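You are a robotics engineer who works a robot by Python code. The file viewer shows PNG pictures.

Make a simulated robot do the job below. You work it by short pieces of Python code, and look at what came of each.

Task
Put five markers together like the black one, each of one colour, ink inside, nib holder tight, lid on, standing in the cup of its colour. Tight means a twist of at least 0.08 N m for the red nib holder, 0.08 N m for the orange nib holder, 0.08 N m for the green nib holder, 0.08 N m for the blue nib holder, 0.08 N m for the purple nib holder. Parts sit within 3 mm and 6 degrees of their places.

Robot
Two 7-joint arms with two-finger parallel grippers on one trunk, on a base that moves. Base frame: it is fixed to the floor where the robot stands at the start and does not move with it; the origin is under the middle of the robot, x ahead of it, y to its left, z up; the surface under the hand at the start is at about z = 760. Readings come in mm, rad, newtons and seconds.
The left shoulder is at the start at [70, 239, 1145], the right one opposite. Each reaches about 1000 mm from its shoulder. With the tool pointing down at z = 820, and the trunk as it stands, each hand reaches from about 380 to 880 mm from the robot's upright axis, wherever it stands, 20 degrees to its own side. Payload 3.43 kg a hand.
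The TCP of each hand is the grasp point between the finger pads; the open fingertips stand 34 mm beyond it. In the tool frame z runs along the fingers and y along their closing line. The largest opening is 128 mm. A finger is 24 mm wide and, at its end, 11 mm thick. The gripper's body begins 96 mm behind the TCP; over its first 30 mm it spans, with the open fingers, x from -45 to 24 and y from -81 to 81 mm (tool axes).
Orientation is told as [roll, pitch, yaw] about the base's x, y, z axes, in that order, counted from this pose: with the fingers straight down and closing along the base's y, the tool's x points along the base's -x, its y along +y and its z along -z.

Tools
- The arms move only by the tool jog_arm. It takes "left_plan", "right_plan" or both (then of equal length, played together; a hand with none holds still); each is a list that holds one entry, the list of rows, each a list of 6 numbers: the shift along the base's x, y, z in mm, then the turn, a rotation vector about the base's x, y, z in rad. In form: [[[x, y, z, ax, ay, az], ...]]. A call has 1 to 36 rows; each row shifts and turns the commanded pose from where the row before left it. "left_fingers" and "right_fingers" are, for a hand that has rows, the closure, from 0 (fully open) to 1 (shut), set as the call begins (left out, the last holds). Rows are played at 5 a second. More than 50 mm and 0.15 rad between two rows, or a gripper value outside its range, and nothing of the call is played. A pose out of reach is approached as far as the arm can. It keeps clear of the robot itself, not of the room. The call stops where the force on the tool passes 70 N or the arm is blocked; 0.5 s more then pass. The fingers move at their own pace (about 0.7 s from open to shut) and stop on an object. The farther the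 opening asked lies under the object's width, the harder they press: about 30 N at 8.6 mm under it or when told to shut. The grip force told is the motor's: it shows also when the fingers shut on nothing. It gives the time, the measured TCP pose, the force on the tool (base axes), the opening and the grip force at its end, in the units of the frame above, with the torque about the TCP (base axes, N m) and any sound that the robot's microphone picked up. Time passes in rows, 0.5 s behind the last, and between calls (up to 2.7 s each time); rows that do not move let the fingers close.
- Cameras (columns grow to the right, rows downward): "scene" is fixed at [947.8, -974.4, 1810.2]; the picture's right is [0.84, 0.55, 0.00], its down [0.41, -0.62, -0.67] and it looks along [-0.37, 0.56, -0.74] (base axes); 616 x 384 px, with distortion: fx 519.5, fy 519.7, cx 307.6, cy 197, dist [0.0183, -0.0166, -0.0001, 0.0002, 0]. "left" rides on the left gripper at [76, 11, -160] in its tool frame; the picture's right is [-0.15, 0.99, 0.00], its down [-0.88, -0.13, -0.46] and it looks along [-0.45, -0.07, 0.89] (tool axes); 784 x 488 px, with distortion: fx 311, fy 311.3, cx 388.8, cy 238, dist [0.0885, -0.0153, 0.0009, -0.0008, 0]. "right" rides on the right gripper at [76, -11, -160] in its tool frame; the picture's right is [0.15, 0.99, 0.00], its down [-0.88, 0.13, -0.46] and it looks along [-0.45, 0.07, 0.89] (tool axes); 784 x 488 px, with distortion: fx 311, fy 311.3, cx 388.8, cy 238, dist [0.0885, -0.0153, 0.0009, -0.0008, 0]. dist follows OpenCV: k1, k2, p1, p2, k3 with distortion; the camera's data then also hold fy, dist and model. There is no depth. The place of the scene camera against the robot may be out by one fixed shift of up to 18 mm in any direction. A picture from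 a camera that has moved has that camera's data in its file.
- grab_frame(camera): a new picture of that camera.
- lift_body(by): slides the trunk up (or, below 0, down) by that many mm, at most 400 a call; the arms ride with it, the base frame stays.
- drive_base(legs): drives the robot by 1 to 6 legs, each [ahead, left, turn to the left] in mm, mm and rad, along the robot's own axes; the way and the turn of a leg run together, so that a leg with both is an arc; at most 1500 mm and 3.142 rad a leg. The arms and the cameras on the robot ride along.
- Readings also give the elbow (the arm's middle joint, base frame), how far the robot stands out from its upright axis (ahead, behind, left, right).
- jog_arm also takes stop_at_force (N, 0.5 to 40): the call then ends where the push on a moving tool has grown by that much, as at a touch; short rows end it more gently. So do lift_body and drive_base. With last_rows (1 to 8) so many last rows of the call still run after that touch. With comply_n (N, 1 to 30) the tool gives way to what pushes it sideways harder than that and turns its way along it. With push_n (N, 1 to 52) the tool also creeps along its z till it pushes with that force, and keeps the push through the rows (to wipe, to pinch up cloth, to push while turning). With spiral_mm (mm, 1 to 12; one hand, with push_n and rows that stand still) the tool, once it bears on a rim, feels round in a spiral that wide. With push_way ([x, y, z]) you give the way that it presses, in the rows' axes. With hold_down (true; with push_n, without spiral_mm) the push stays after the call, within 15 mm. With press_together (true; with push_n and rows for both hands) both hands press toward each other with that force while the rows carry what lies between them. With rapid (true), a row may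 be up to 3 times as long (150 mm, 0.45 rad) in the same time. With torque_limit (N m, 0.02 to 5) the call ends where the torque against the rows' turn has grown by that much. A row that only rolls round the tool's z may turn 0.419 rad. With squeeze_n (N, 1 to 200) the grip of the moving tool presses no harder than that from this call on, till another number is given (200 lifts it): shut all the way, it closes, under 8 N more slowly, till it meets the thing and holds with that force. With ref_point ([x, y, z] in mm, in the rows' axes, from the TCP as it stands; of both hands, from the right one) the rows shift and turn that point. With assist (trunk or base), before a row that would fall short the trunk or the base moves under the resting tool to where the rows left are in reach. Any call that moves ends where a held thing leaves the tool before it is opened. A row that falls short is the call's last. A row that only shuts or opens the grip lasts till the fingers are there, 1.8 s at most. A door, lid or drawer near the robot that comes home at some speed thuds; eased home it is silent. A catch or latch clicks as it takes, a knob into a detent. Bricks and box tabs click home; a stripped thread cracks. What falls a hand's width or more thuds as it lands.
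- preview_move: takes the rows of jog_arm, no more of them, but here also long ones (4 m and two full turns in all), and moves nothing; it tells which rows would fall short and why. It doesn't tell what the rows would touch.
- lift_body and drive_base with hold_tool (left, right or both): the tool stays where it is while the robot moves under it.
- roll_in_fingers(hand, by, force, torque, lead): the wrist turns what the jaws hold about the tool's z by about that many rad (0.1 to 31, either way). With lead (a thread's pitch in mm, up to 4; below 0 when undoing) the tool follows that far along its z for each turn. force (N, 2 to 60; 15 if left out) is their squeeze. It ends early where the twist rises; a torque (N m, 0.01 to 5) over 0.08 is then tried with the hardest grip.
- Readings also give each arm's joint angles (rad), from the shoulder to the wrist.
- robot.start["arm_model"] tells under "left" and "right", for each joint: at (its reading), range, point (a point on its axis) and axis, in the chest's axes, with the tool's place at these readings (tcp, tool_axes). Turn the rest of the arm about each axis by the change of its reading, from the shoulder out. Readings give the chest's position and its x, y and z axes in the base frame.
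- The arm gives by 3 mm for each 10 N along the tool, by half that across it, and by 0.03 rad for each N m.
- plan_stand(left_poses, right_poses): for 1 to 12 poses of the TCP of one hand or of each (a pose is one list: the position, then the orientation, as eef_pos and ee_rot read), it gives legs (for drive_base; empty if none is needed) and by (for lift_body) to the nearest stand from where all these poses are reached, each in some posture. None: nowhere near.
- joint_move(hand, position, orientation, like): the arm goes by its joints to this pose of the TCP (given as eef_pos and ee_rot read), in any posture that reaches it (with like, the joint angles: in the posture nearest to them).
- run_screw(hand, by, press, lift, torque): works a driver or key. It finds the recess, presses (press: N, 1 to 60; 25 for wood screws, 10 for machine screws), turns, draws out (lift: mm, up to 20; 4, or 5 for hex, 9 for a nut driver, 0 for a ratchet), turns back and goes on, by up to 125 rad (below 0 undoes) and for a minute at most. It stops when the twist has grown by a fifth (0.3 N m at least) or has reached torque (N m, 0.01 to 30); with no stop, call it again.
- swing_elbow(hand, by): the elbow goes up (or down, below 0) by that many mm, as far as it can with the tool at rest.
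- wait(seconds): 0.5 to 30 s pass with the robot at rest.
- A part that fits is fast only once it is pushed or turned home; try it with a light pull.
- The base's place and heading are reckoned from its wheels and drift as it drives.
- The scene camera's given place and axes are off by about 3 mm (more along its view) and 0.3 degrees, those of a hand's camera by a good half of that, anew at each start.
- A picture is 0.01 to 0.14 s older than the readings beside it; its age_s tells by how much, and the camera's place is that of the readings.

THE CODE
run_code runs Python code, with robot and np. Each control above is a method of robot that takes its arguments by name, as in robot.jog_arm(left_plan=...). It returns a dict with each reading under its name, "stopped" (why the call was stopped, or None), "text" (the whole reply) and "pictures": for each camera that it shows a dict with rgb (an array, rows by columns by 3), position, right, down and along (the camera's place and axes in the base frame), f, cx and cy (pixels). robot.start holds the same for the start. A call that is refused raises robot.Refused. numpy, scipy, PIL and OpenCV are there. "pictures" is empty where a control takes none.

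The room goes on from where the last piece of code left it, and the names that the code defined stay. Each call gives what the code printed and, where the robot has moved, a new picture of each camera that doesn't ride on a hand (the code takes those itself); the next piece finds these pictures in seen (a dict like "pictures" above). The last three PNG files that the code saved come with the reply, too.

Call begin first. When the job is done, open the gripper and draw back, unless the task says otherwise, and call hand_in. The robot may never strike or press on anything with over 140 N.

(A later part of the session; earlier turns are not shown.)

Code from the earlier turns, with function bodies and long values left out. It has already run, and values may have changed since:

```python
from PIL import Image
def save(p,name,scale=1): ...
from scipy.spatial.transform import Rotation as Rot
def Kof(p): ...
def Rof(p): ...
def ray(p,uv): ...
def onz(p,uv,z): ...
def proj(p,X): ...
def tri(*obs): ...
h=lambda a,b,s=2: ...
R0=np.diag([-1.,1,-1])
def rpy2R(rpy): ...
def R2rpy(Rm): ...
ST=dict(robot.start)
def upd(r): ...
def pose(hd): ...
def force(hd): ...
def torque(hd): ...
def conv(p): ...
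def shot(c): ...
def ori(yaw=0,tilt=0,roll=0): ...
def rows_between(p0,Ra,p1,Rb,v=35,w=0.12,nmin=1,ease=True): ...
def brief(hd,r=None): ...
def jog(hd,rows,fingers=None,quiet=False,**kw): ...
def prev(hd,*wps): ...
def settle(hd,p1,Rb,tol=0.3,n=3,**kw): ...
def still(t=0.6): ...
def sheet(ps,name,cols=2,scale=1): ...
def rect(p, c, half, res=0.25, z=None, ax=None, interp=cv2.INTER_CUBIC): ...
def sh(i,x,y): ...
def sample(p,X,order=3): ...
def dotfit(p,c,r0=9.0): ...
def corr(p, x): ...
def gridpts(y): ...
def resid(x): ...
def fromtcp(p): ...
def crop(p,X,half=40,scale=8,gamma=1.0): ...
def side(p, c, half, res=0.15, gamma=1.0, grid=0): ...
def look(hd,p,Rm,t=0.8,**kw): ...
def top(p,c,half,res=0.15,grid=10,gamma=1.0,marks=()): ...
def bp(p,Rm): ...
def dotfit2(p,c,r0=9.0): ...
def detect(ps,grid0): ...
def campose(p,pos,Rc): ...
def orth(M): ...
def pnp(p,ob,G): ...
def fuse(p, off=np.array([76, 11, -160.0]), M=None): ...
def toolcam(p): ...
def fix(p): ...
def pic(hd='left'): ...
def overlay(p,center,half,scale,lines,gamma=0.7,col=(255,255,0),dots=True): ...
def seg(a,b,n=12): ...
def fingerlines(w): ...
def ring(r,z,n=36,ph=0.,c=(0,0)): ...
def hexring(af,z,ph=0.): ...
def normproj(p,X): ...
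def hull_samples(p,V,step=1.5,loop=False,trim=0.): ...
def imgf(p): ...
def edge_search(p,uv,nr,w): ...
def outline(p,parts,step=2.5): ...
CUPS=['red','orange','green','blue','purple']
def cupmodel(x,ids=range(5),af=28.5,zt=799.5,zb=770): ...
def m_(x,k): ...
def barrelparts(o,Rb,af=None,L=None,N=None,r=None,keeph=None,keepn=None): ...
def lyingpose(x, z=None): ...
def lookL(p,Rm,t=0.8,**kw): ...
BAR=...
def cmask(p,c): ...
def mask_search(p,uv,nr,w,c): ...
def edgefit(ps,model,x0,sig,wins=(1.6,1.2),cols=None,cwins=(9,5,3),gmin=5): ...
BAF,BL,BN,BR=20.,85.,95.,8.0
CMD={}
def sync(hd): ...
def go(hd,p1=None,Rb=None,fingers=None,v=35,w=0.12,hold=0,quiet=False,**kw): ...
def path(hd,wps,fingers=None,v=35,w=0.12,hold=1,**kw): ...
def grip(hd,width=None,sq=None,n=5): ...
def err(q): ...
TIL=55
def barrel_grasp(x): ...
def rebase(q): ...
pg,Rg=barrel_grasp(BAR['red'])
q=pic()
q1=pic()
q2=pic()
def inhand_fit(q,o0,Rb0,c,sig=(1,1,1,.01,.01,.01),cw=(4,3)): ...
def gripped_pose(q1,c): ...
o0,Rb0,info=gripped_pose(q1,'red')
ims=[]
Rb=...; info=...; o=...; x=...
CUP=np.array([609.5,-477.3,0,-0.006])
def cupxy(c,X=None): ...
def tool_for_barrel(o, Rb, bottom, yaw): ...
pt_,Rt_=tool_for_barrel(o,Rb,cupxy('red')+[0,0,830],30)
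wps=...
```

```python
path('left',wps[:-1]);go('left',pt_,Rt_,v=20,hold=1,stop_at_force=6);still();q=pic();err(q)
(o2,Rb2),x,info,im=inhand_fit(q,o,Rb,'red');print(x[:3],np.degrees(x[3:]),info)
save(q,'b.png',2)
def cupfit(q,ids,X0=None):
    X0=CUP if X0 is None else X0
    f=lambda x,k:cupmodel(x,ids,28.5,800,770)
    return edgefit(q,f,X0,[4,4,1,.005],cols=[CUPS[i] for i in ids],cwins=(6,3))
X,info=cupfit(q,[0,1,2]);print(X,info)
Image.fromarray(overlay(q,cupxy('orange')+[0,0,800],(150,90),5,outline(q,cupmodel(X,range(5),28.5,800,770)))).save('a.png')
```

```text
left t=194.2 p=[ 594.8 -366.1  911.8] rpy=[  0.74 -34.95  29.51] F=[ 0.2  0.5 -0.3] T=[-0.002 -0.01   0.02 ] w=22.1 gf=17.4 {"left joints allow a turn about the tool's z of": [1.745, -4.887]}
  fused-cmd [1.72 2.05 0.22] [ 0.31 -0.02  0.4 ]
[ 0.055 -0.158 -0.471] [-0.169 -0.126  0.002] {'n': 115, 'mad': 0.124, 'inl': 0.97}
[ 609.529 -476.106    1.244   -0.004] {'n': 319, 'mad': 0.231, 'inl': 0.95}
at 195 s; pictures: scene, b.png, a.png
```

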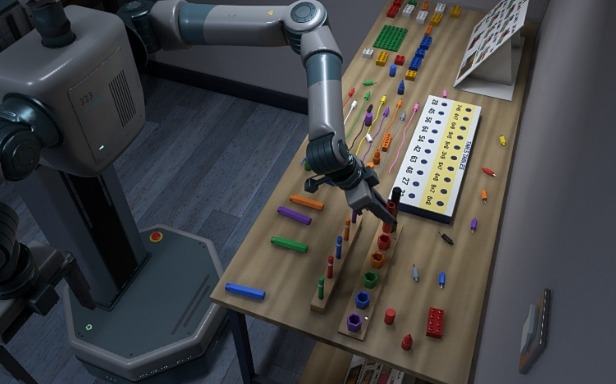

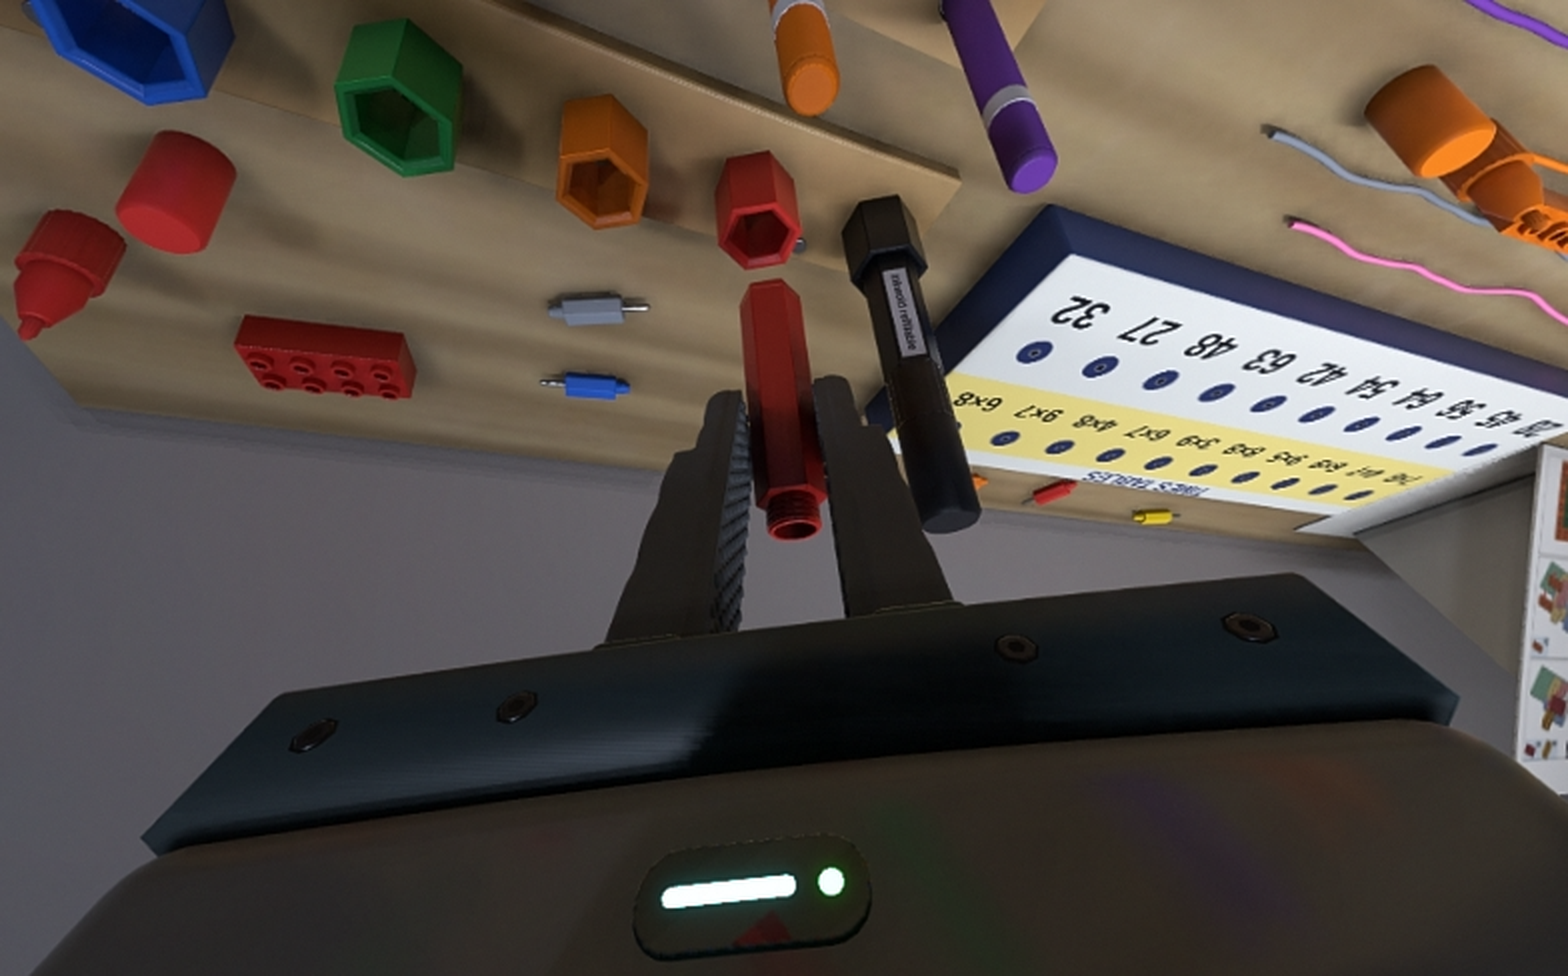

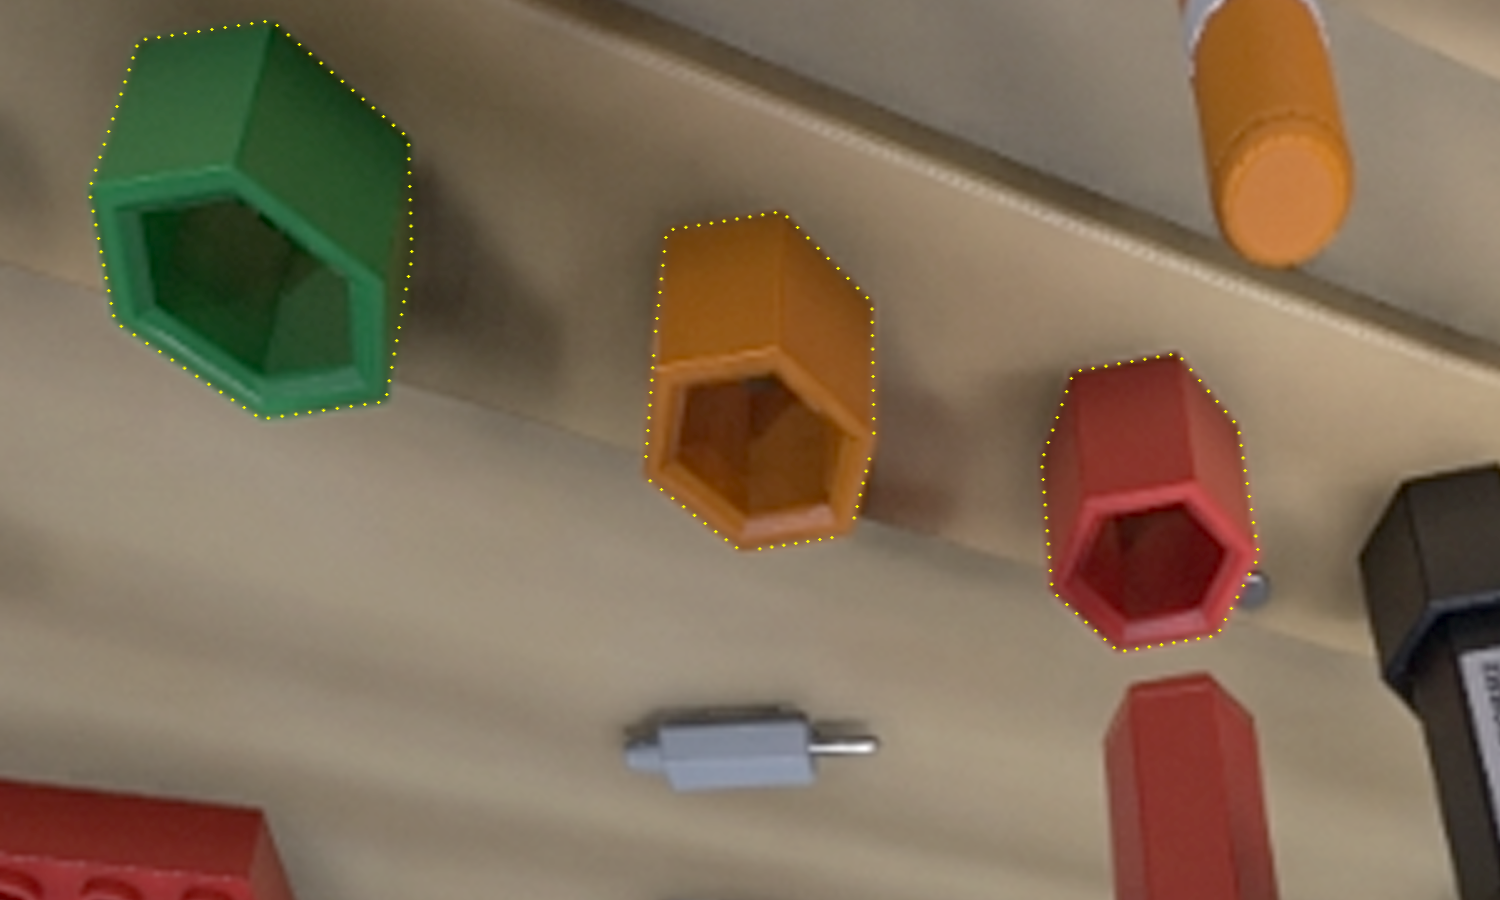

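```python
def barrel_offset(q,c,o,Rb,ids):
    X,info=cupfit(q,ids)
    b=q['tcp']+q['Rt']@o;Bw=q['Rt']@Rb
    d=b-cupxy(c,X)
    yawd=(np.degrees(np.arctan2(Bw[1,0],Bw[0,0])-X[3])+30)%60-30
    print('  cup',X,info,'bottom-cup',d.round(2),'lean',np.degrees(Bw[:2,2]).round(2),'twist',round(yawd,2))
    return X,d
o,Rb=o2,Rb2
X,d=barrel_offset(q,'red',o,Rb,[0,1,2])
rebase(q);pt_,Rt_=tool_for_barrel(o,Rb,cupxy('red',X)+[0,0,812],30)
go('left',pt_,Rt_,v=8,hold=1,stop_at_force=5);still();q=pic();err(q)
X,d=barrel_offset(q,'red',o,Rb,[1,2])
Image.fromarray(overlay(q,cupxy('red')+[0,0,800],(100,70),5,outline(q,cupmodel(X,range(5),28.5,800,770)))).save('a.png')
```

```text
cup [ 609.529 -476.106    1.244   -0.004] {'n': 319, 'mad': 0.231, 'inl': 0.95} bottom-cup [  2.08   1.76 828.57] lean [-0.11 -0.5 ] twist 0.3
left t=196.1 p=[ 592.6 -366.7  894.2] rpy=[  0.17 -34.26  29.45] F=[-0.6 -1.3 -0.3] T=[-0.031 -0.004 -0.02 ] w=22.1 gf=17.2 {"left joints allow a turn about the tool's z of": [1.745, -4.887]}
  fused-cmd [-0.15 -0.82 -1.64] [-0.21  0.23 -0.21]
  cup [ 608.987 -476.194    0.85    -0.004] {'n': 236, 'mad': 0.191, 'inl': 0.94} bottom-cup [  0.09  -1.1  810.65] lean [0.23 0.21] twist -0.31
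at 197 s; pictures: scene, a.png
```

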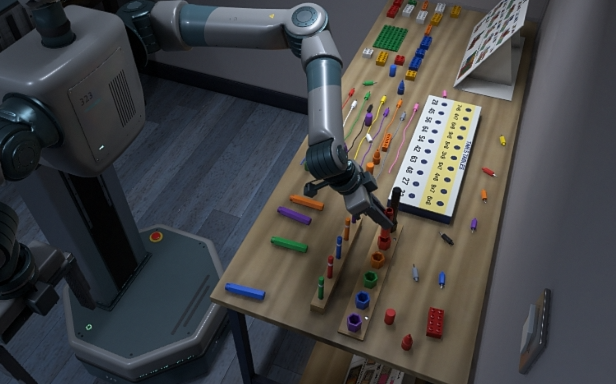

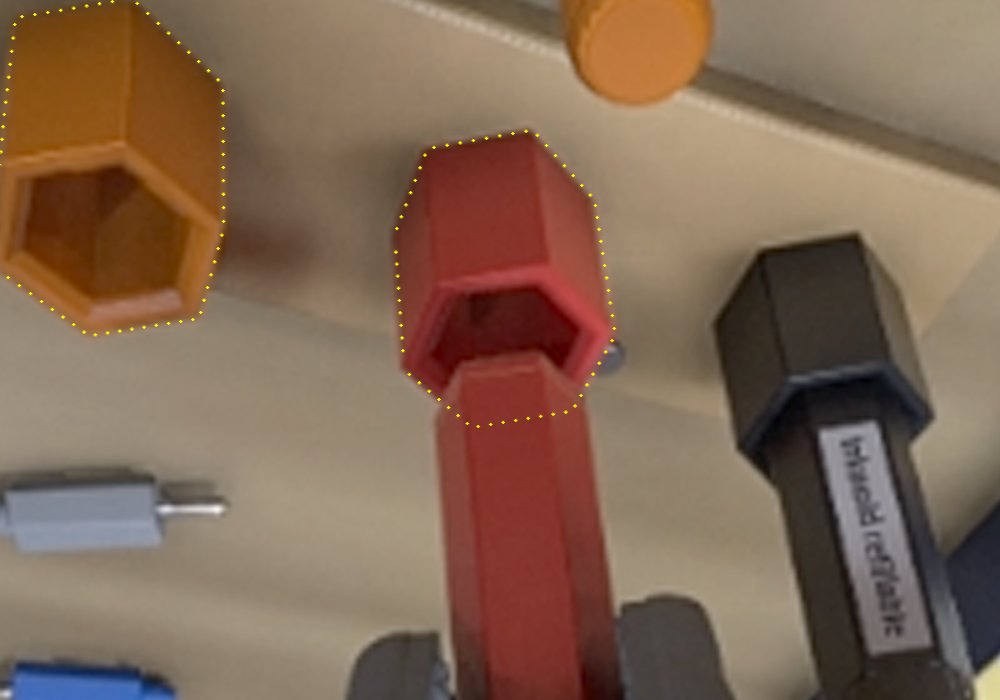

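```python
def nudge(hd,d,**kw):
    return go(hd,CMD[hd][0]+np.array(d,float),CMD[hd][1],**kw)
nudge('left',[-0.7*d[0],-0.7*d[1],-4],v=2,hold=1,quiet=True)
r=nudge('left',[0,0,-40],v=2.5,stop_at_force=6);still();brief('left');q=pic()
X,d=barrel_offset(q,'red',o,Rb,[1])
save(q,'a.png',2)
```

```text
left t=201.6 p=[ 592.8 -366.3  851.9] rpy=[  0.11 -34.66  29.56] F=[2.3 0.9 2.3] T=[ 0.051 -0.195  0.01 ] w=22.1 gf=17.9 {"left joints allow a turn about the tool's z of": [1.745, -4.712]}
left t=202.2 p=[ 592.7 -366.4  851.9] rpy=[  0.11 -34.72  29.56] F=[2.7 1.1 4.1] T=[ 0.079 -0.16   0.04 ] w=22.1 gf=16.8
  cup [ 608.132 -476.787    1.504   -0.006] {'n': 119, 'mad': 0.132, 'inl': 1.0} bottom-cup [  1.14   0.32 768.22] lean [-0.23  0.05] twist -0.02
at 202 s; pictures: scene, a.png
```

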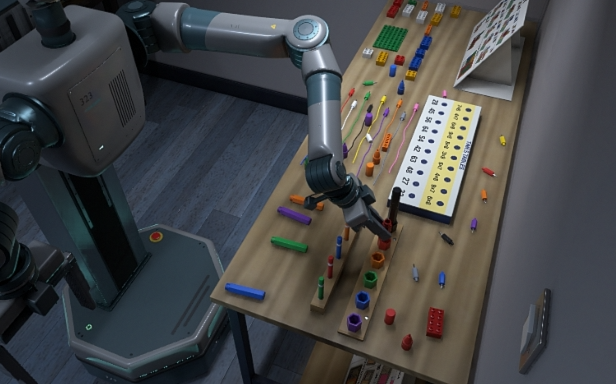

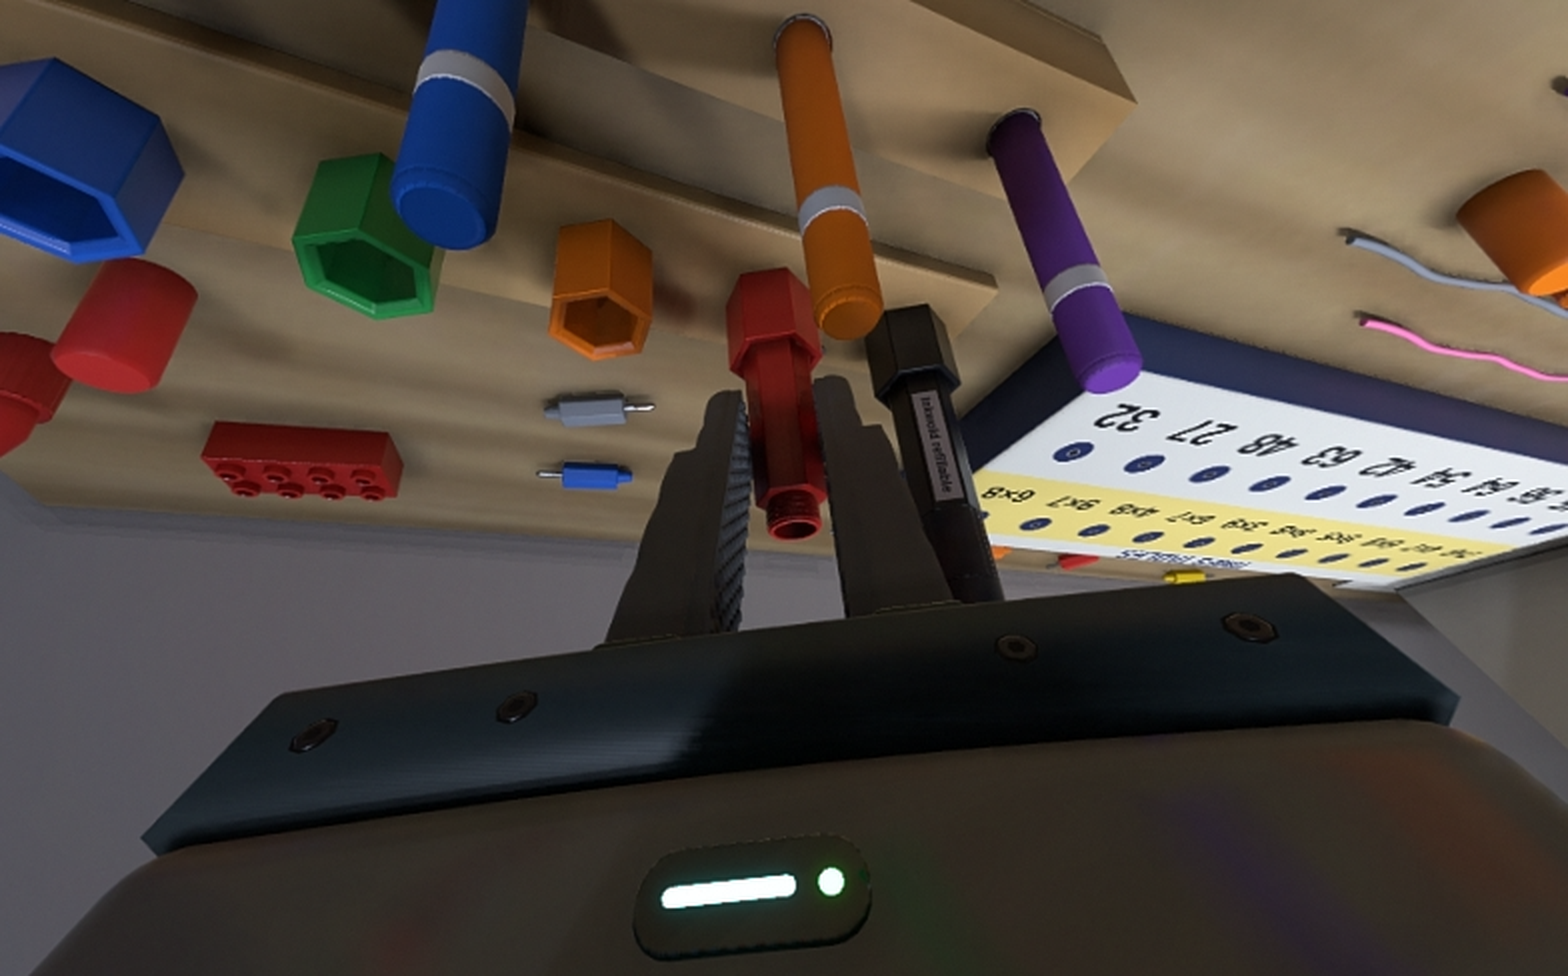

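```python
def release_barrel():
    grip('left',34,n=4);brief('left')
    nudge('left',[0,0,75],v=15,quiet=True,stop_at_force=8)
    nudge('left',[0,0,70],quiet=True)
def pick_barrel(c,hover=80):
    pg,Rg=barrel_grasp(BAR[c]);p0,Ra=CMD['left']
    path('left',[([470,-460,1010],ori(105,10)),([430,min(pg[1],-400),980],ori(180,-10)),(pg+[20,0,hover],Rg),(pg+[0,0,25],Rg)],fingers=1-50/128);still();q=pic();err(q)
    x,info=edgefit(q,lambda x,k:barrelparts(*lyingpose(x)),BAR[c],[5,5,.1],cols=c);print(np.array(BAR[c]),x,info)
    assert info['inl']>0.8 and np.abs(x[:2]-BAR[c][:2]).max()<4
    BAR[c]=list(x);pg,Rg=barrel_grasp(x);rebase(q)
    go('left',pg+[0,0,12],Rg,fingers=1-36/128,v=10,hold=1,quiet=True)
    r=go('left',pg+[0,0,0.5],Rg,v=3,stop_at_force=5,quiet=True)
    grip('left',sq=20,n=8);brief('left');q1=pic()
    assert 21<ST['left_grip_width']<24
    o0,Rb0,info=gripped_pose(q1,c)
    go('left',pg+[0,0,40],Rg,v=8,hold=3,quiet=True);q2=pic()
    (o,Rb),x,info,im=inhand_fit(q2,o0,Rb0,c);print('inhand',o,x[:3],np.degrees(x[3:]),info)
    return o,Rb,im
def carry_barrel(c,o,Rb,yaw):
    pt_,Rt_=tool_for_barrel(o,Rb,cupxy(c)+[0,0,832],yaw);p0,Ra=CMD['left']
    path('left',[(p0+[20,0,50],Ra),([430,min(p0[1],-400),980],ori(180,-25)),([450,-470,1010],ori(180,0)),([470,-470,1010],ori(90+yaw/2,10)),([540,(pt_[1]-470)/2,1010],Rt_),(pt_+[0,0,85],Rt_)])
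    go('left',pt_,Rt_,v=20,hold=1,stop_at_force=6,quiet=True);still();q=pic();err(q)
    (o,Rb),x,info,im=inhand_fit(q,o,Rb,c);print('inhand',x[:3],np.degrees(x[3:]),info)
    return o,Rb,q
def seat_barrel(c,o,Rb,q,yaw,ids,ids2):
    X,d=barrel_offset(q,c,o,Rb,ids)
    assert np.abs(d[:2]).max()<6
    rebase(q);pt_,Rt_=tool_for_barrel(o,Rb,cupxy(c,X)+[0,0,824],yaw)
    go('left',pt_,Rt_,v=8,hold=1,stop_at_force=5,quiet=True);still();q=pic()
    X,d=barrel_offset(q,c,o,Rb,ids2)
    assert np.abs(d[:2]).max()<2.5
    nudge('left',[-0.7*d[0],-0.7*d[1],-(d[2]-806)],v=5,hold=1,quiet=True)
    r=nudge('left',[0,0,-37],v=2.5,stop_at_force=6,quiet=True);still();brief('left');q=pic()
    b=q['tcp']+q['Rt']@o;print('bottom',b.round(1))
    return q,b
release_barrel();qq=pic()
o,Rb,im=pick_barrel('green')
o,Rb,q=carry_barrel('green',o,Rb,30)
save(q,'b.png',2);Image.fromarray(im).save('a.png')
```

```text
left t=203.9 p=[ 593.  -365.7  851.4] rpy=[  0.34 -34.84  29.34] F=[ 0.3  0.4 -0.3] T=[-0.014 -0.018  0.01 ] w=34.2 gf=0.1
  fused-cmd [ 0.07 -0.22 -0.15] [ 0.1  -0.2   0.08]
[ 392.883 -439.79     0.05 ] [ 393.153 -439.282    0.045] {'n': 163, 'mad': 0.186, 'inl': 0.93}
left t=223.0 p=[ 352.7 -441.8  791.8] rpy=[   0.     55.   -177.56] F=[ 0.4 -0.7  0.4] T=[0.016 0.027 0.02 ] w=22.4 gf=18.1
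inhand [29.817 -0.182 81.474] [-0.034 -0.438 -0.531] [-0.349  0.012  0.028] {'n': 115, 'mad': 0.094, 'inl': 1.0}
  fused-cmd [-1.02 -0.71 -1.08] [ 0.04  0.09 -0.12]
inhand [ 0.05  -0.153 -0.457] [-0.15   0.037  0.013] {'n': 115, 'mad': 0.135, 'inl': 0.92}
at 239 s; pictures: scene, b.png, a.png
```

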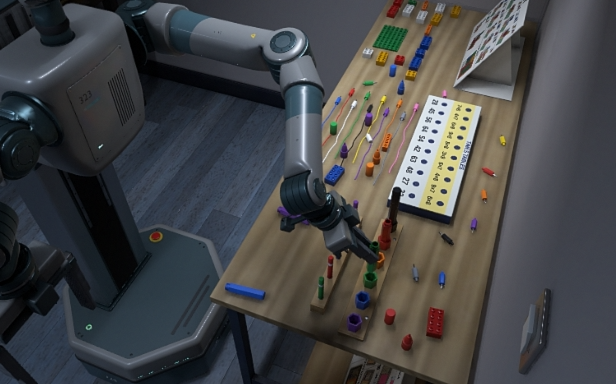

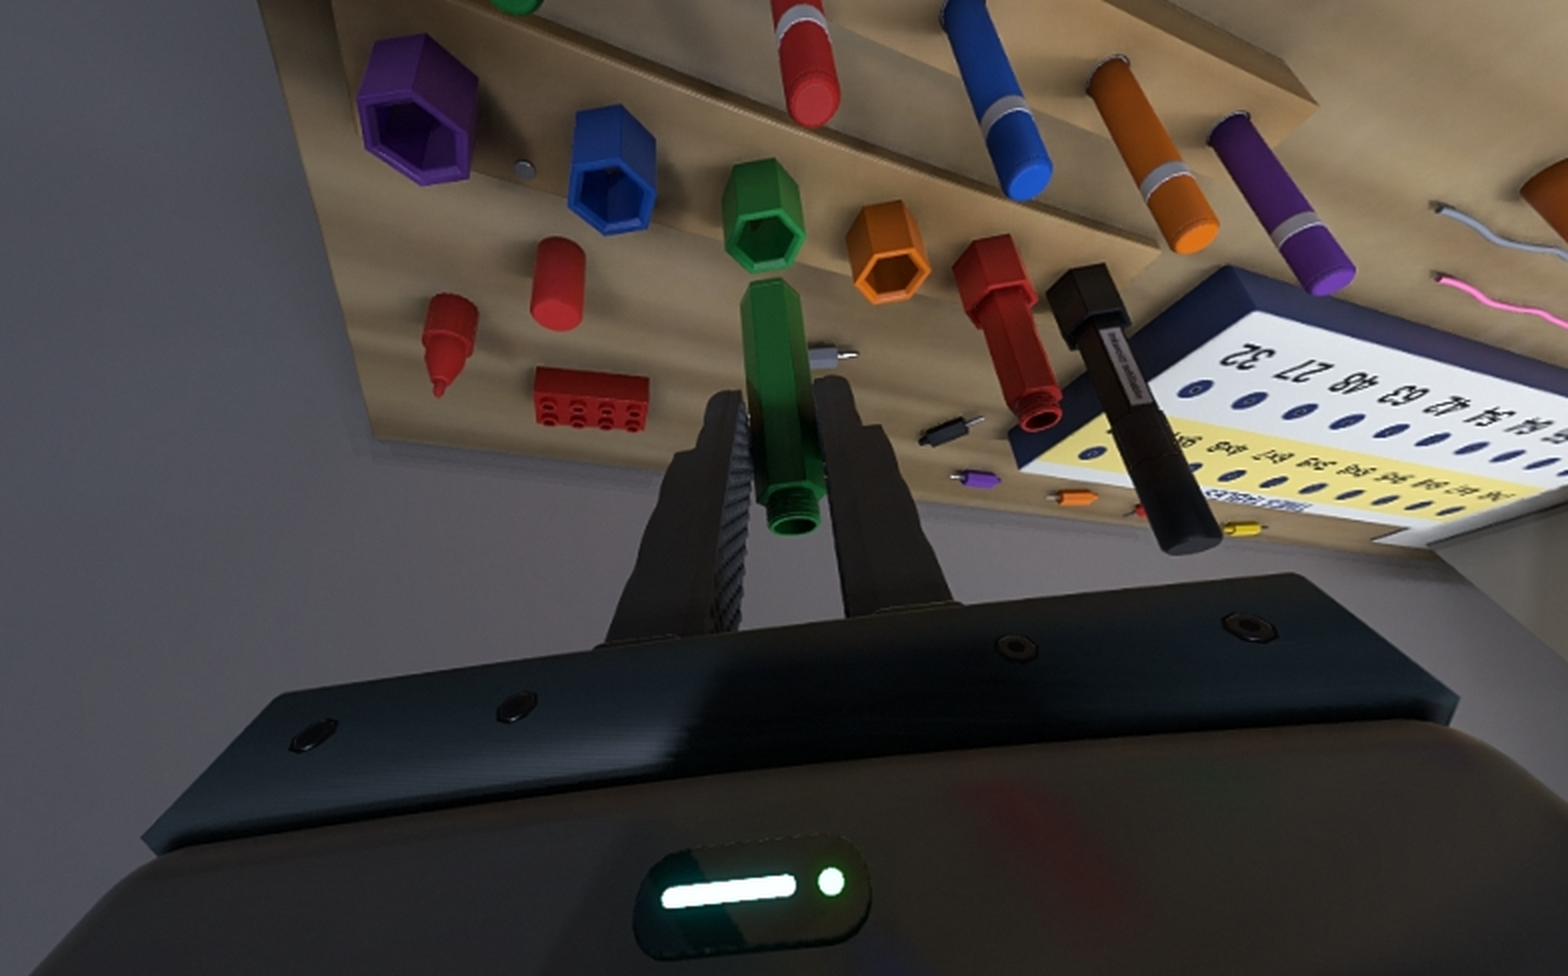

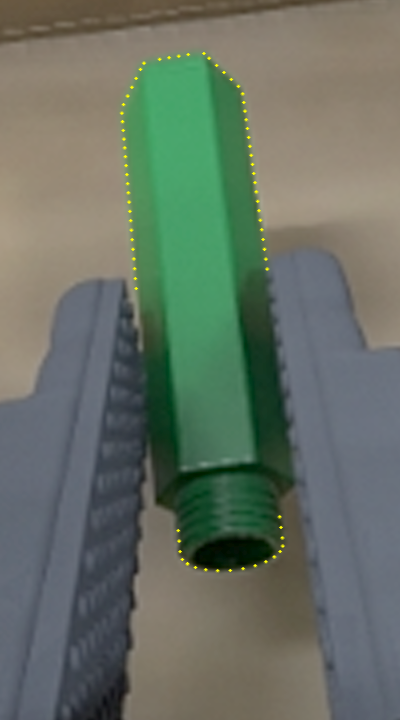

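```python
q,b=seat_barrel('green',o,Rb,q,30,[1,2,3],[1,3])
save(q,'a.png',1)
assert b[2]<774
release_barrel()
o,Rb,im=pick_barrel('blue')
pt_,Rt_=tool_for_barrel(o,Rb,cupxy('blue')+[0,0,770],30)
print(prev('left',([430,-560,980],ori(180,-25)),([470,-470,1010],ori(105,10)),([540,-500,1010],Rt_),(pt_,Rt_)))
o,Rb,q=carry_barrel('blue',o,Rb,30)
save(q,'b.png',2)
```

```text
cup [ 608.995 -476.554    1.043   -0.004] {'n': 269, 'mad': 0.195, 'inl': 0.99} bottom-cup [ -0.35  -1.27 829.4 ] lean [-0.06 -0.08] twist -0.19
  cup [ 609.987 -476.333    0.336   -0.005] {'n': 184, 'mad': 0.198, 'inl': 0.99} bottom-cup [ -0.42   0.62 823.98] lean [-0.03 -0.02] twist -0.24
left t=245.8 p=[ 592.  -487.1  854.1] rpy=[  0.29 -35.07  29.28] F=[2.6 1.6 0.6] T=[ 0.114 -0.187  0.03 ] w=22.4 gf=17.3
bottom [ 610.4 -476.6  770.3]
left t=247.0 p=[ 590.5 -489.5  854.5] rpy=[  0.52 -34.32  29.74] F=[-0.1  0.6 -0.4] T=[-0.012 -0.059  0.05 ] w=34.4 gf=0.1
  fused-cmd [0.66 0.34 2.31] [-0.08  0.02 -0.34]
[ 348.875 -602.695    0.101] [ 350.008 -603.286    0.097] {'n': 163, 'mad': 0.122, 'inl': 0.96}
left t=266.3 p=[ 309.2 -606.6  790.2] rpy=[   0.29   54.89 -173.66] F=[-0.6 -0.2  0.4] T=[-0.025  0.026 -0.01 ] w=22.1 gf=17.0
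inhand [31.557  0.455 81.031] [-0.156 -0.268 -0.382] [-0.215 -0.15   0.018] {'n': 115, 'mad': 0.091, 'inl': 0.99}
every row is in reach
  fused-cmd [-0.41 -1.31 -1.88] [-0.04  0.07  0.18]
inhand [-0.168 -0.161 -0.443] [-0.148  0.055  0.014] {'n': 115, 'mad': 0.112, 'inl': 0.96}
at 282 s; pictures: scene, a.png, b.png
```

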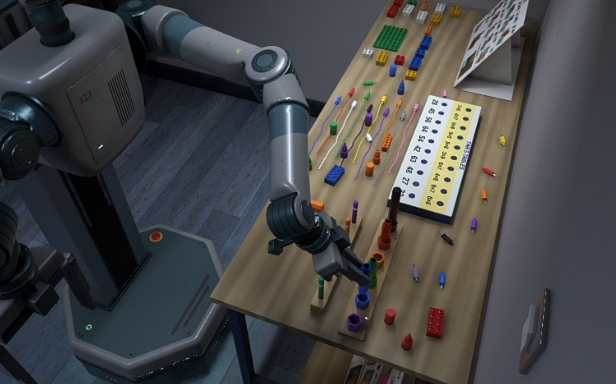

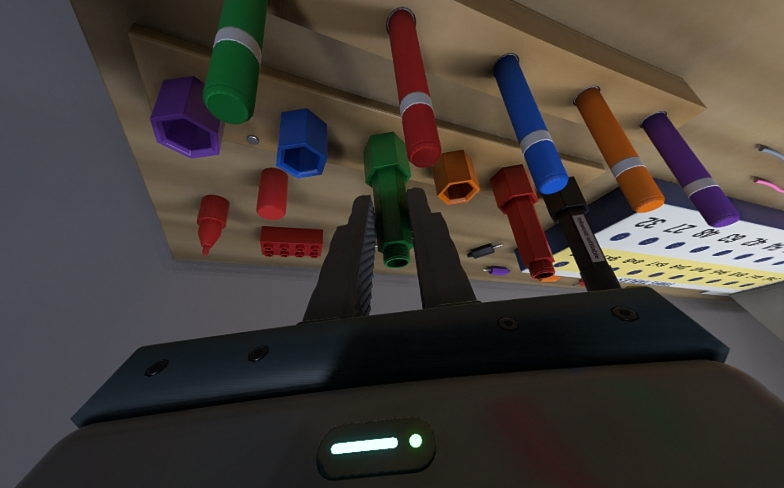

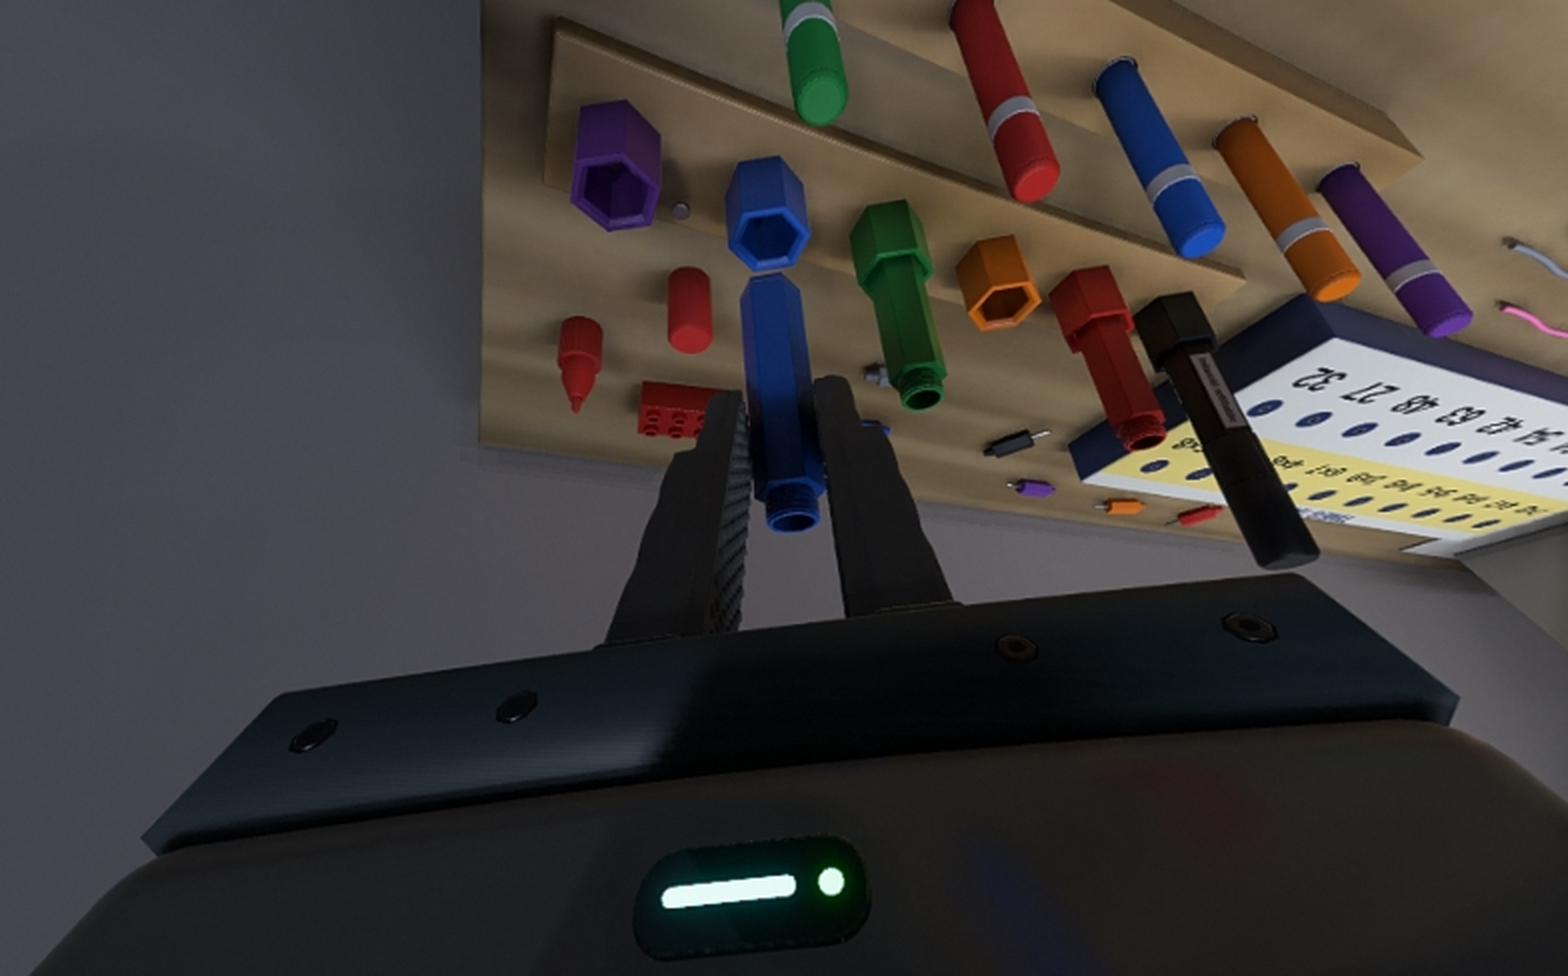

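```python
q,b=seat_barrel('blue',o,Rb,q,30,[1,3,4],[1,4])
assert b[2]<774
release_barrel()
o,Rb,im=pick_barrel('purple',60)
for yw in (30,-30):
    pt_,Rt_=tool_for_barrel(o,Rb,cupxy('purple')+[0,0,770],yw)
    print(yw,prev('left',([430,-400,980],ori(180,-25)),([470,-470,1010],ori(90+yw/2,10)),([540,-540,1010],Rt_),(pt_+[0,0,150],Rt_),(pt_,Rt_)))
Image.fromarray(im).save('a.png')
```

```text
cup [ 610.115 -476.152    1.019   -0.005] {'n': 267, 'mad': 0.181, 'inl': 0.93} bottom-cup [ -0.79  -2.51 828.63] lean [-0.09  0.02] twist 0.16
  cup [ 609.337 -476.749    0.606   -0.007] {'n': 180, 'mad': 0.204, 'inl': 0.9} bottom-cup [  0.6    0.28 824.24] lean [-0.05  0.02] twist 0.15
left t=289.3 p=[ 593.7 -545.3  853.6] rpy=[ -0.57 -34.89  30.19] F=[ 2.  -0.8 -0.3] T=[-0.019 -0.139 -0.04 ] w=22.1 gf=17.1
bottom [ 610.8 -535.7  769.1]
left t=290.6 p=[ 591.4 -546.4  852.9] rpy=[ -0.52 -34.84  30.08] F=[-0.6  0.   0. ] T=[-0.01   0.002 -0.04 ] w=34.3 gf=0.2
Traceback (most recent call last):
  File "code34", line 5, in <module>
    o,Rb,im=pick_barrel('purple',60)
            ~~~~~~~~~~~^^^^^^^^^^^^^
  File "code32", line 8, in pick_barrel
    path('left',[([470,-460,1010],ori(105,10)),([430,min(pg[1],-400),980],ori(180,-10)),(pg+[20,0,hover],Rg),(pg+[0,0,25],Rg)],fingers=1-50/128);still();q=pic();err(q)
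    ~~~~^^^^^^^^^^^^^^^^^^^^^^^^^^^^^^^^^^^^^^^^^^^^^^^^^^^^^^^^^^^^^^^^^^^^^^^^^^^^^^^^^^^^^^^^^^^^^^^^^^^^^^^^^^^^^^^^^^^^^^^^^^^^^^^^^^^^^^^^
  File "code26", line 18, in path
    if 'every row' not in tx: raise RuntimeError(tx)
                              ^^^^^^^^^^^^^^^^^^^^^^
RuntimeError: left hand would fall short: row 4 (row 4: joint 3, 5 at its end (1 is at the shoulder); short by 21.0 mm and 0.017 rad; another posture of the arm reaches the last pose; with assist the robot looks for a place from which the rows are in reach)
at 295 s; pictures: scene
```

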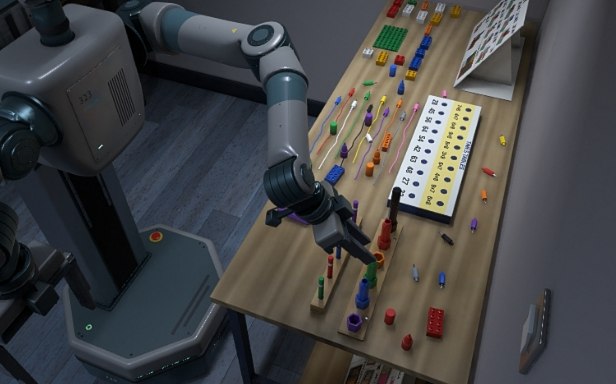

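```python
print(ST['left_joint angles'])
path('left',[([470,-460,1000],ori(105,10)),([430,-400,960],ori(180,-10))])
print(ST['left_joint angles'],ST['left_elbow'])
r=upd(robot.lift_body(by=70));still(1.0);sync('left');sync('right');brief('left')
for c in('purple','orange'):
    pg,Rg=barrel_grasp(BAR[c])
    print(c,prev('left',([430,-400,980],ori(180,-10)),(pg+[20,0,60],Rg),(pg+[0,0,25],Rg),(pg,Rg),(pg+[0,0,40],Rg),(pg+[20,0,90],Rg),([430,-400,980],ori(180,-25))))
```

```text
[1.798, -0.192, -1.84, 1.016, -1.824, 1.504, -1.401]
[1.723, 0.393, -1.642, 1.819, -1.609, 1.497, 1.431] [309.7, -6.2, 1202.9]
left t=303.6 p=[ 430.9 -399.7 1028.7] rpy=[  -0.06    9.68 -179.79] F=[-0.5 -0.5 -0.1] T=[ 0.006 -0.022  0.03 ] w=34.3 gf=0.0
purple left hand would fall short: row 2, 3, 4, 5, 6 (row 2: joint 3, 5 at its end (1 is at the shoulder); short by 17.0 mm and 0.087 rad; another posture of the arm reaches the last pose; with assist the robot looks for a place from which the rows are in reach)
orange left hand would fall short: row 2, 3, 4, 5, 6 (row 2: joint 3, 5 at its end (1 is at the shoulder); short by 19.0 mm and 0.087 rad; another posture of the arm reaches the last pose; with assist the robot looks for a place from which the rows are in reach)
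at 304 s; pictures: scene
```

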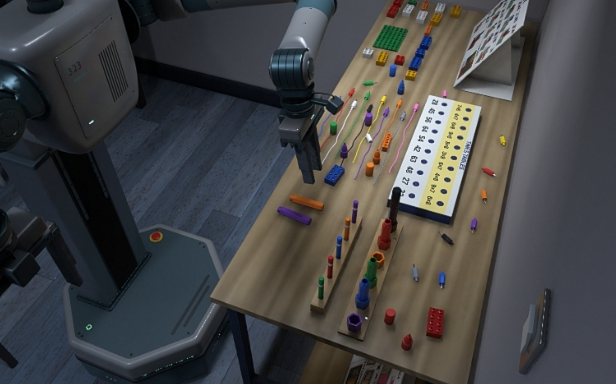

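```python
r=upd(robot.lift_body(by=-70));r=upd(robot.drive_base(legs=[[0,130,0]]));still(2.0);sync('left');sync('right');brief('left');print(ST['robot x, y, heading'])
SOFF=130
def pick_barrel(c,hover=80,first=True):
    pg,Rg=barrel_grasp(BAR[c]);p0,Ra=CMD['left']
    path('left',([([470,-460+SOFF,1010],ori(105,10))] if first else [])+[([430,min(pg[1],-400+SOFF),980],ori(180,-10)),(pg+[20,0,hover],Rg),(pg+[0,0,25],Rg)],fingers=1-50/128);still();q=pic();err(q)
    x,info=edgefit(q,lambda x,k:barrelparts(*lyingpose(x)),BAR[c],[5,5,.1],cols=c);print(np.array(BAR[c]),x,info)
    assert info['inl']>0.8 and np.abs(x[:2]-BAR[c][:2]).max()<6
    BAR[c]=list(x);pg,Rg=barrel_grasp(x);rebase(q)
    go('left',pg+[0,0,20],Rg,fingers=1-34/128,v=10,hold=3,quiet=True)
    r=go('left',pg+[0,0,0.5],Rg,v=3,stop_at_force=5,quiet=True)
    assert not r['stopped']
    grip('left',sq=20,n=8);brief('left');q1=pic()
    assert 21<ST['left_grip_width']<24
    o0,Rb0,info=gripped_pose(q1,c)
    go('left',pg+[0,0,40],Rg,v=8,hold=3,quiet=True);q2=pic()
    (o,Rb),x,info,im=inhand_fit(q2,o0,Rb0,c);print('inhand',o,x[:3],np.degrees(x[3:]),info)
    return o,Rb,im
def carry_barrel(c,o,Rb,yaw,first=True):
    pt_,Rt_=tool_for_barrel(o,Rb,cupxy(c)+[0,0,832],yaw);p0,Ra=CMD['left']
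    path('left',([(p0+[20,0,50],Ra),([430,min(p0[1],-400+SOFF),980],ori(180,-25))] if first else [])+[([450,-470+SOFF,1010],ori(180,0)),([470,-470+SOFF,1010],ori(90+yaw/2,10)),([540,(pt_[1]-470+SOFF)/2,1010],Rt_),(pt_+[0,0,85],Rt_)])
    go('left',pt_,Rt_,v=20,hold=1,stop_at_force=6,quiet=True);still();q=pic();err(q)
    (o,Rb),x,info,im=inhand_fit(q,o,Rb,c);print('inhand',x[:3],np.degrees(x[3:]),info)
    return o,Rb,q
o,Rb,im=pick_barrel('orange',70,False)
o,Rb,q=carry_barrel('orange',o,Rb,30)
save(q,'b.png',2);Image.fromarray(im).save('a.png')
```

```text
left t=308.9 p=[ 429.  -271.4  958.5] rpy=[  -0.06    9.68 -179.85] F=[-0.7  0.1  0. ] T=[-0.01   0.002  0.03 ] w=34.3 gf=0.1
[-104.6, -342.7, 0.204]
  fused-cmd [-0.32  0.87  0.57] [-0.25 -0.07  0.18]
[ 382.471 -291.519   -0.003] [ 379.964 -294.21    -0.003] {'n': 164, 'mad': 0.135, 'inl': 0.96}
left t=317.7 p=[ 340.  -294.6  792.7] rpy=[ -0.11  54.83 179.35] F=[0.3 0.6 0.4] T=[-0.004 -0.02   0.01 ] w=22.3 gf=17.9
inhand [30.178 -0.459 82.015] [-0.023  0.023 -0.12 ] [-0.092 -0.114  0.005] {'n': 115, 'mad': 0.076, 'inl': 0.99}
  fused-cmd [ 1.96 -0.12 -0.33] [ 0.36  0.34 -0.12]
inhand [ 0.197 -0.576 -0.642] [-0.3   -0.084  0.067] {'n': 115, 'mad': 0.263, 'inl': 0.89}
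at 334 s; pictures: scene, b.png, a.png
```

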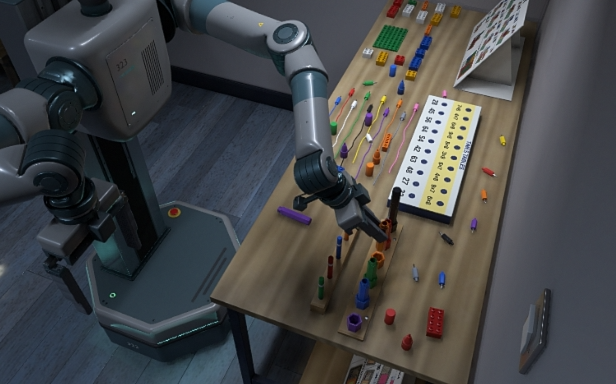

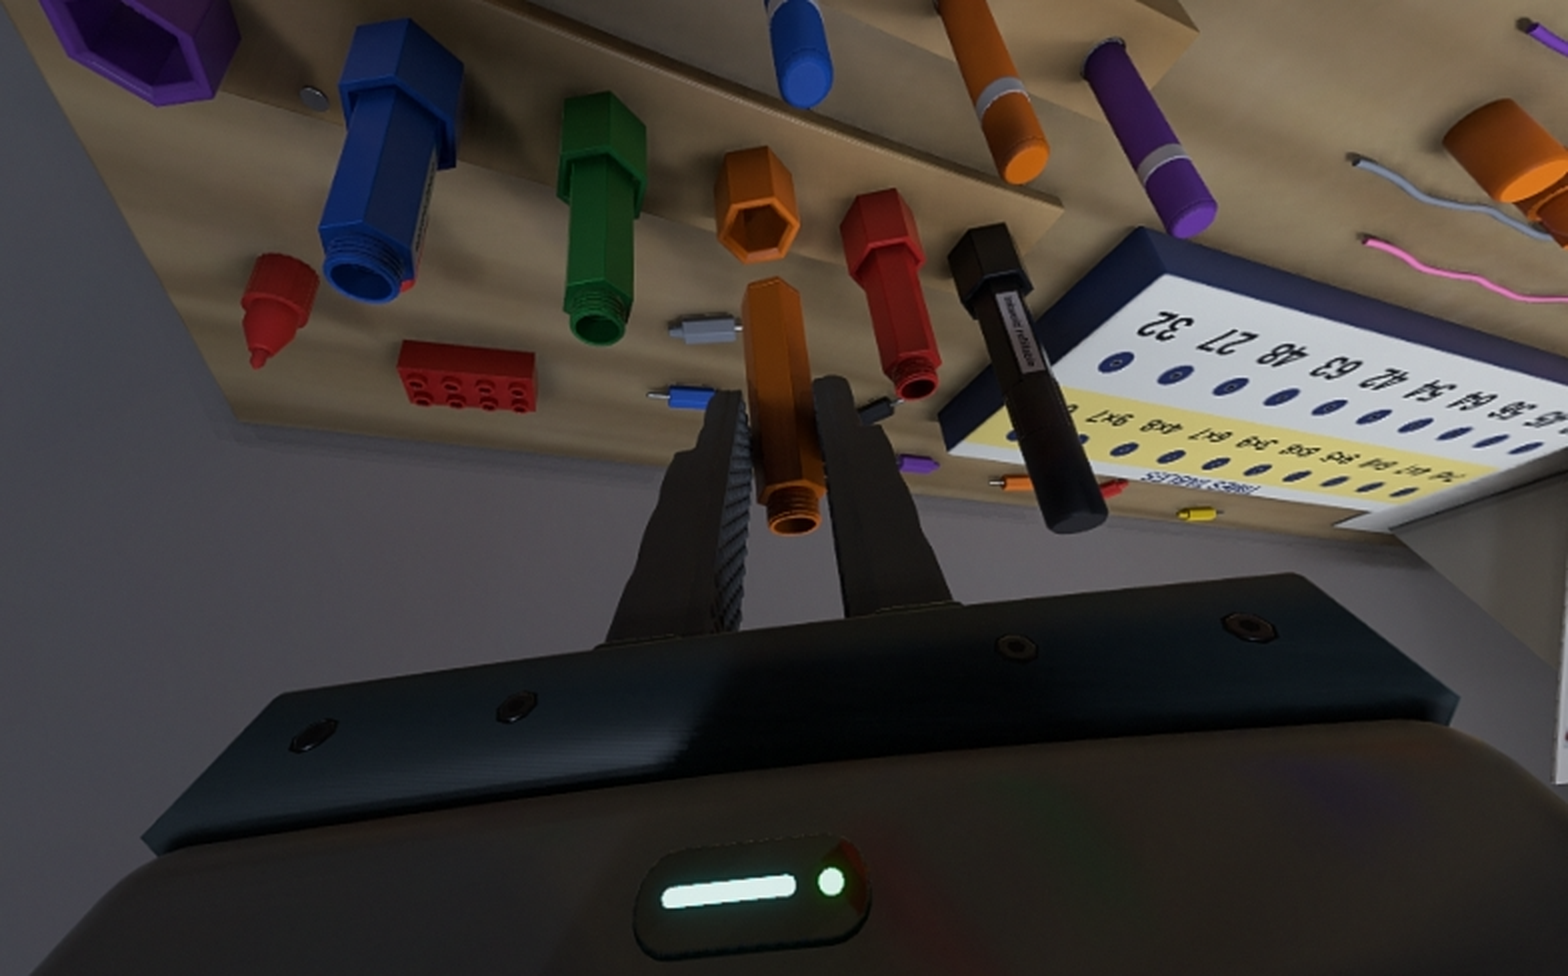

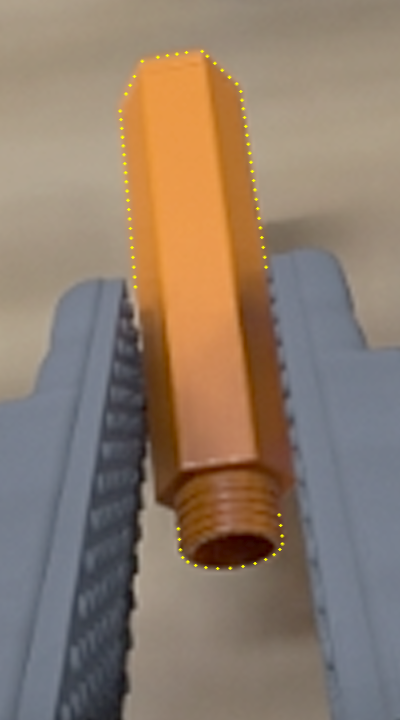

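```python
def cupfit(q,ids,X0=None,free=()):
    X0=CUP if X0 is None else X0
    def f(x,k):
        ms=cupmodel(x,ids,28.5,800,770)
        return [(V,None if i in FREE else (lambda X,I,J,F:(I>=6)|(J>=6)),False) for i,(V,_,_) in zip(ids,ms)]
    return edgefit(q,f,X0,[4,4,1,.005],cols=[CUPS[i] for i in ids],cwins=(7,3))
FREE=set()
CUP,info=cupfit(q,[0,1,2,3]);print(CUP,info)
q,b=seat_barrel('orange',o,Rb,q,30,[0,1,2,3],[0,1,2])
assert b[2]<774
release_barrel()
BAR['purple']=list(np.array(BAR['purple'])+[-2.5,-2.7,0])
o,Rb,im=pick_barrel('purple',70)
p0,Ra=CMD['left']
path('left',[(p0+[20,0,50],Ra),([430,-350,980],ori(180,-25)),([450,-340,1010],ori(180,0))])
r=upd(robot.drive_base(legs=[[20,-160,0]]));still(2.0);sync('left');sync('right');brief('left');print(ST['robot x, y, heading'])
SOFF=-30
o,Rb,q=carry_barrel('purple',o,Rb,30,False)
save(q,'b.png',2)
```

```text
[ 608.937 -478.752    0.52    -0.004] {'n': 260, 'mad': 0.132, 'inl': 0.94}
  cup [ 608.912 -478.756    0.569   -0.004] {'n': 260, 'mad': 0.131, 'inl': 0.94} bottom-cup [  2.83   2.54 830.42] lean [ 0.12 -0.58] twist -0.16
  cup [ 608.96  -477.745    0.258   -0.004] {'n': 185, 'mad': 0.154, 'inl': 0.96} bottom-cup [ -0.57   0.16 824.63] lean [ 0.   -0.22] twist -0.13
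left t=338.8 p=[ 591.3 -428.1  880.2] rpy=[  0.29 -35.35  29.39] F=[ 1.9 -1.1  1.8] T=[-0.017 -0.18  -0.08 ] w=22.2 gf=17.0 STOPPED: stopped in row 8 (left hand): the force on the tool changed by as much as was asked; the commanded pose now lies on the row's line, as far along as the tool got {"left joints allow a turn about the tool's z of": [1.571, -4.712], 'stopped in row 8 (left hand)': "the force on the tool changed by as much as was asked; the commanded pose now lies on the row's line, as far along as the tool got"}
left t=339.4 p=[ 590.9 -428.   880.2] rpy=[  0.06 -35.58  29.28] F=[ 2.7 -0.1  1.6] T=[-0.008 -0.233 -0.08 ] w=22.2 gf=17.5
bottom [ 610.8 -416.7  796.1]
Traceback (most recent call last):
  File "code37", line 11, in <module>
    assert b[2]<774
           ^^^^^^^^
AssertionError
at 339 s; pictures: scene
```

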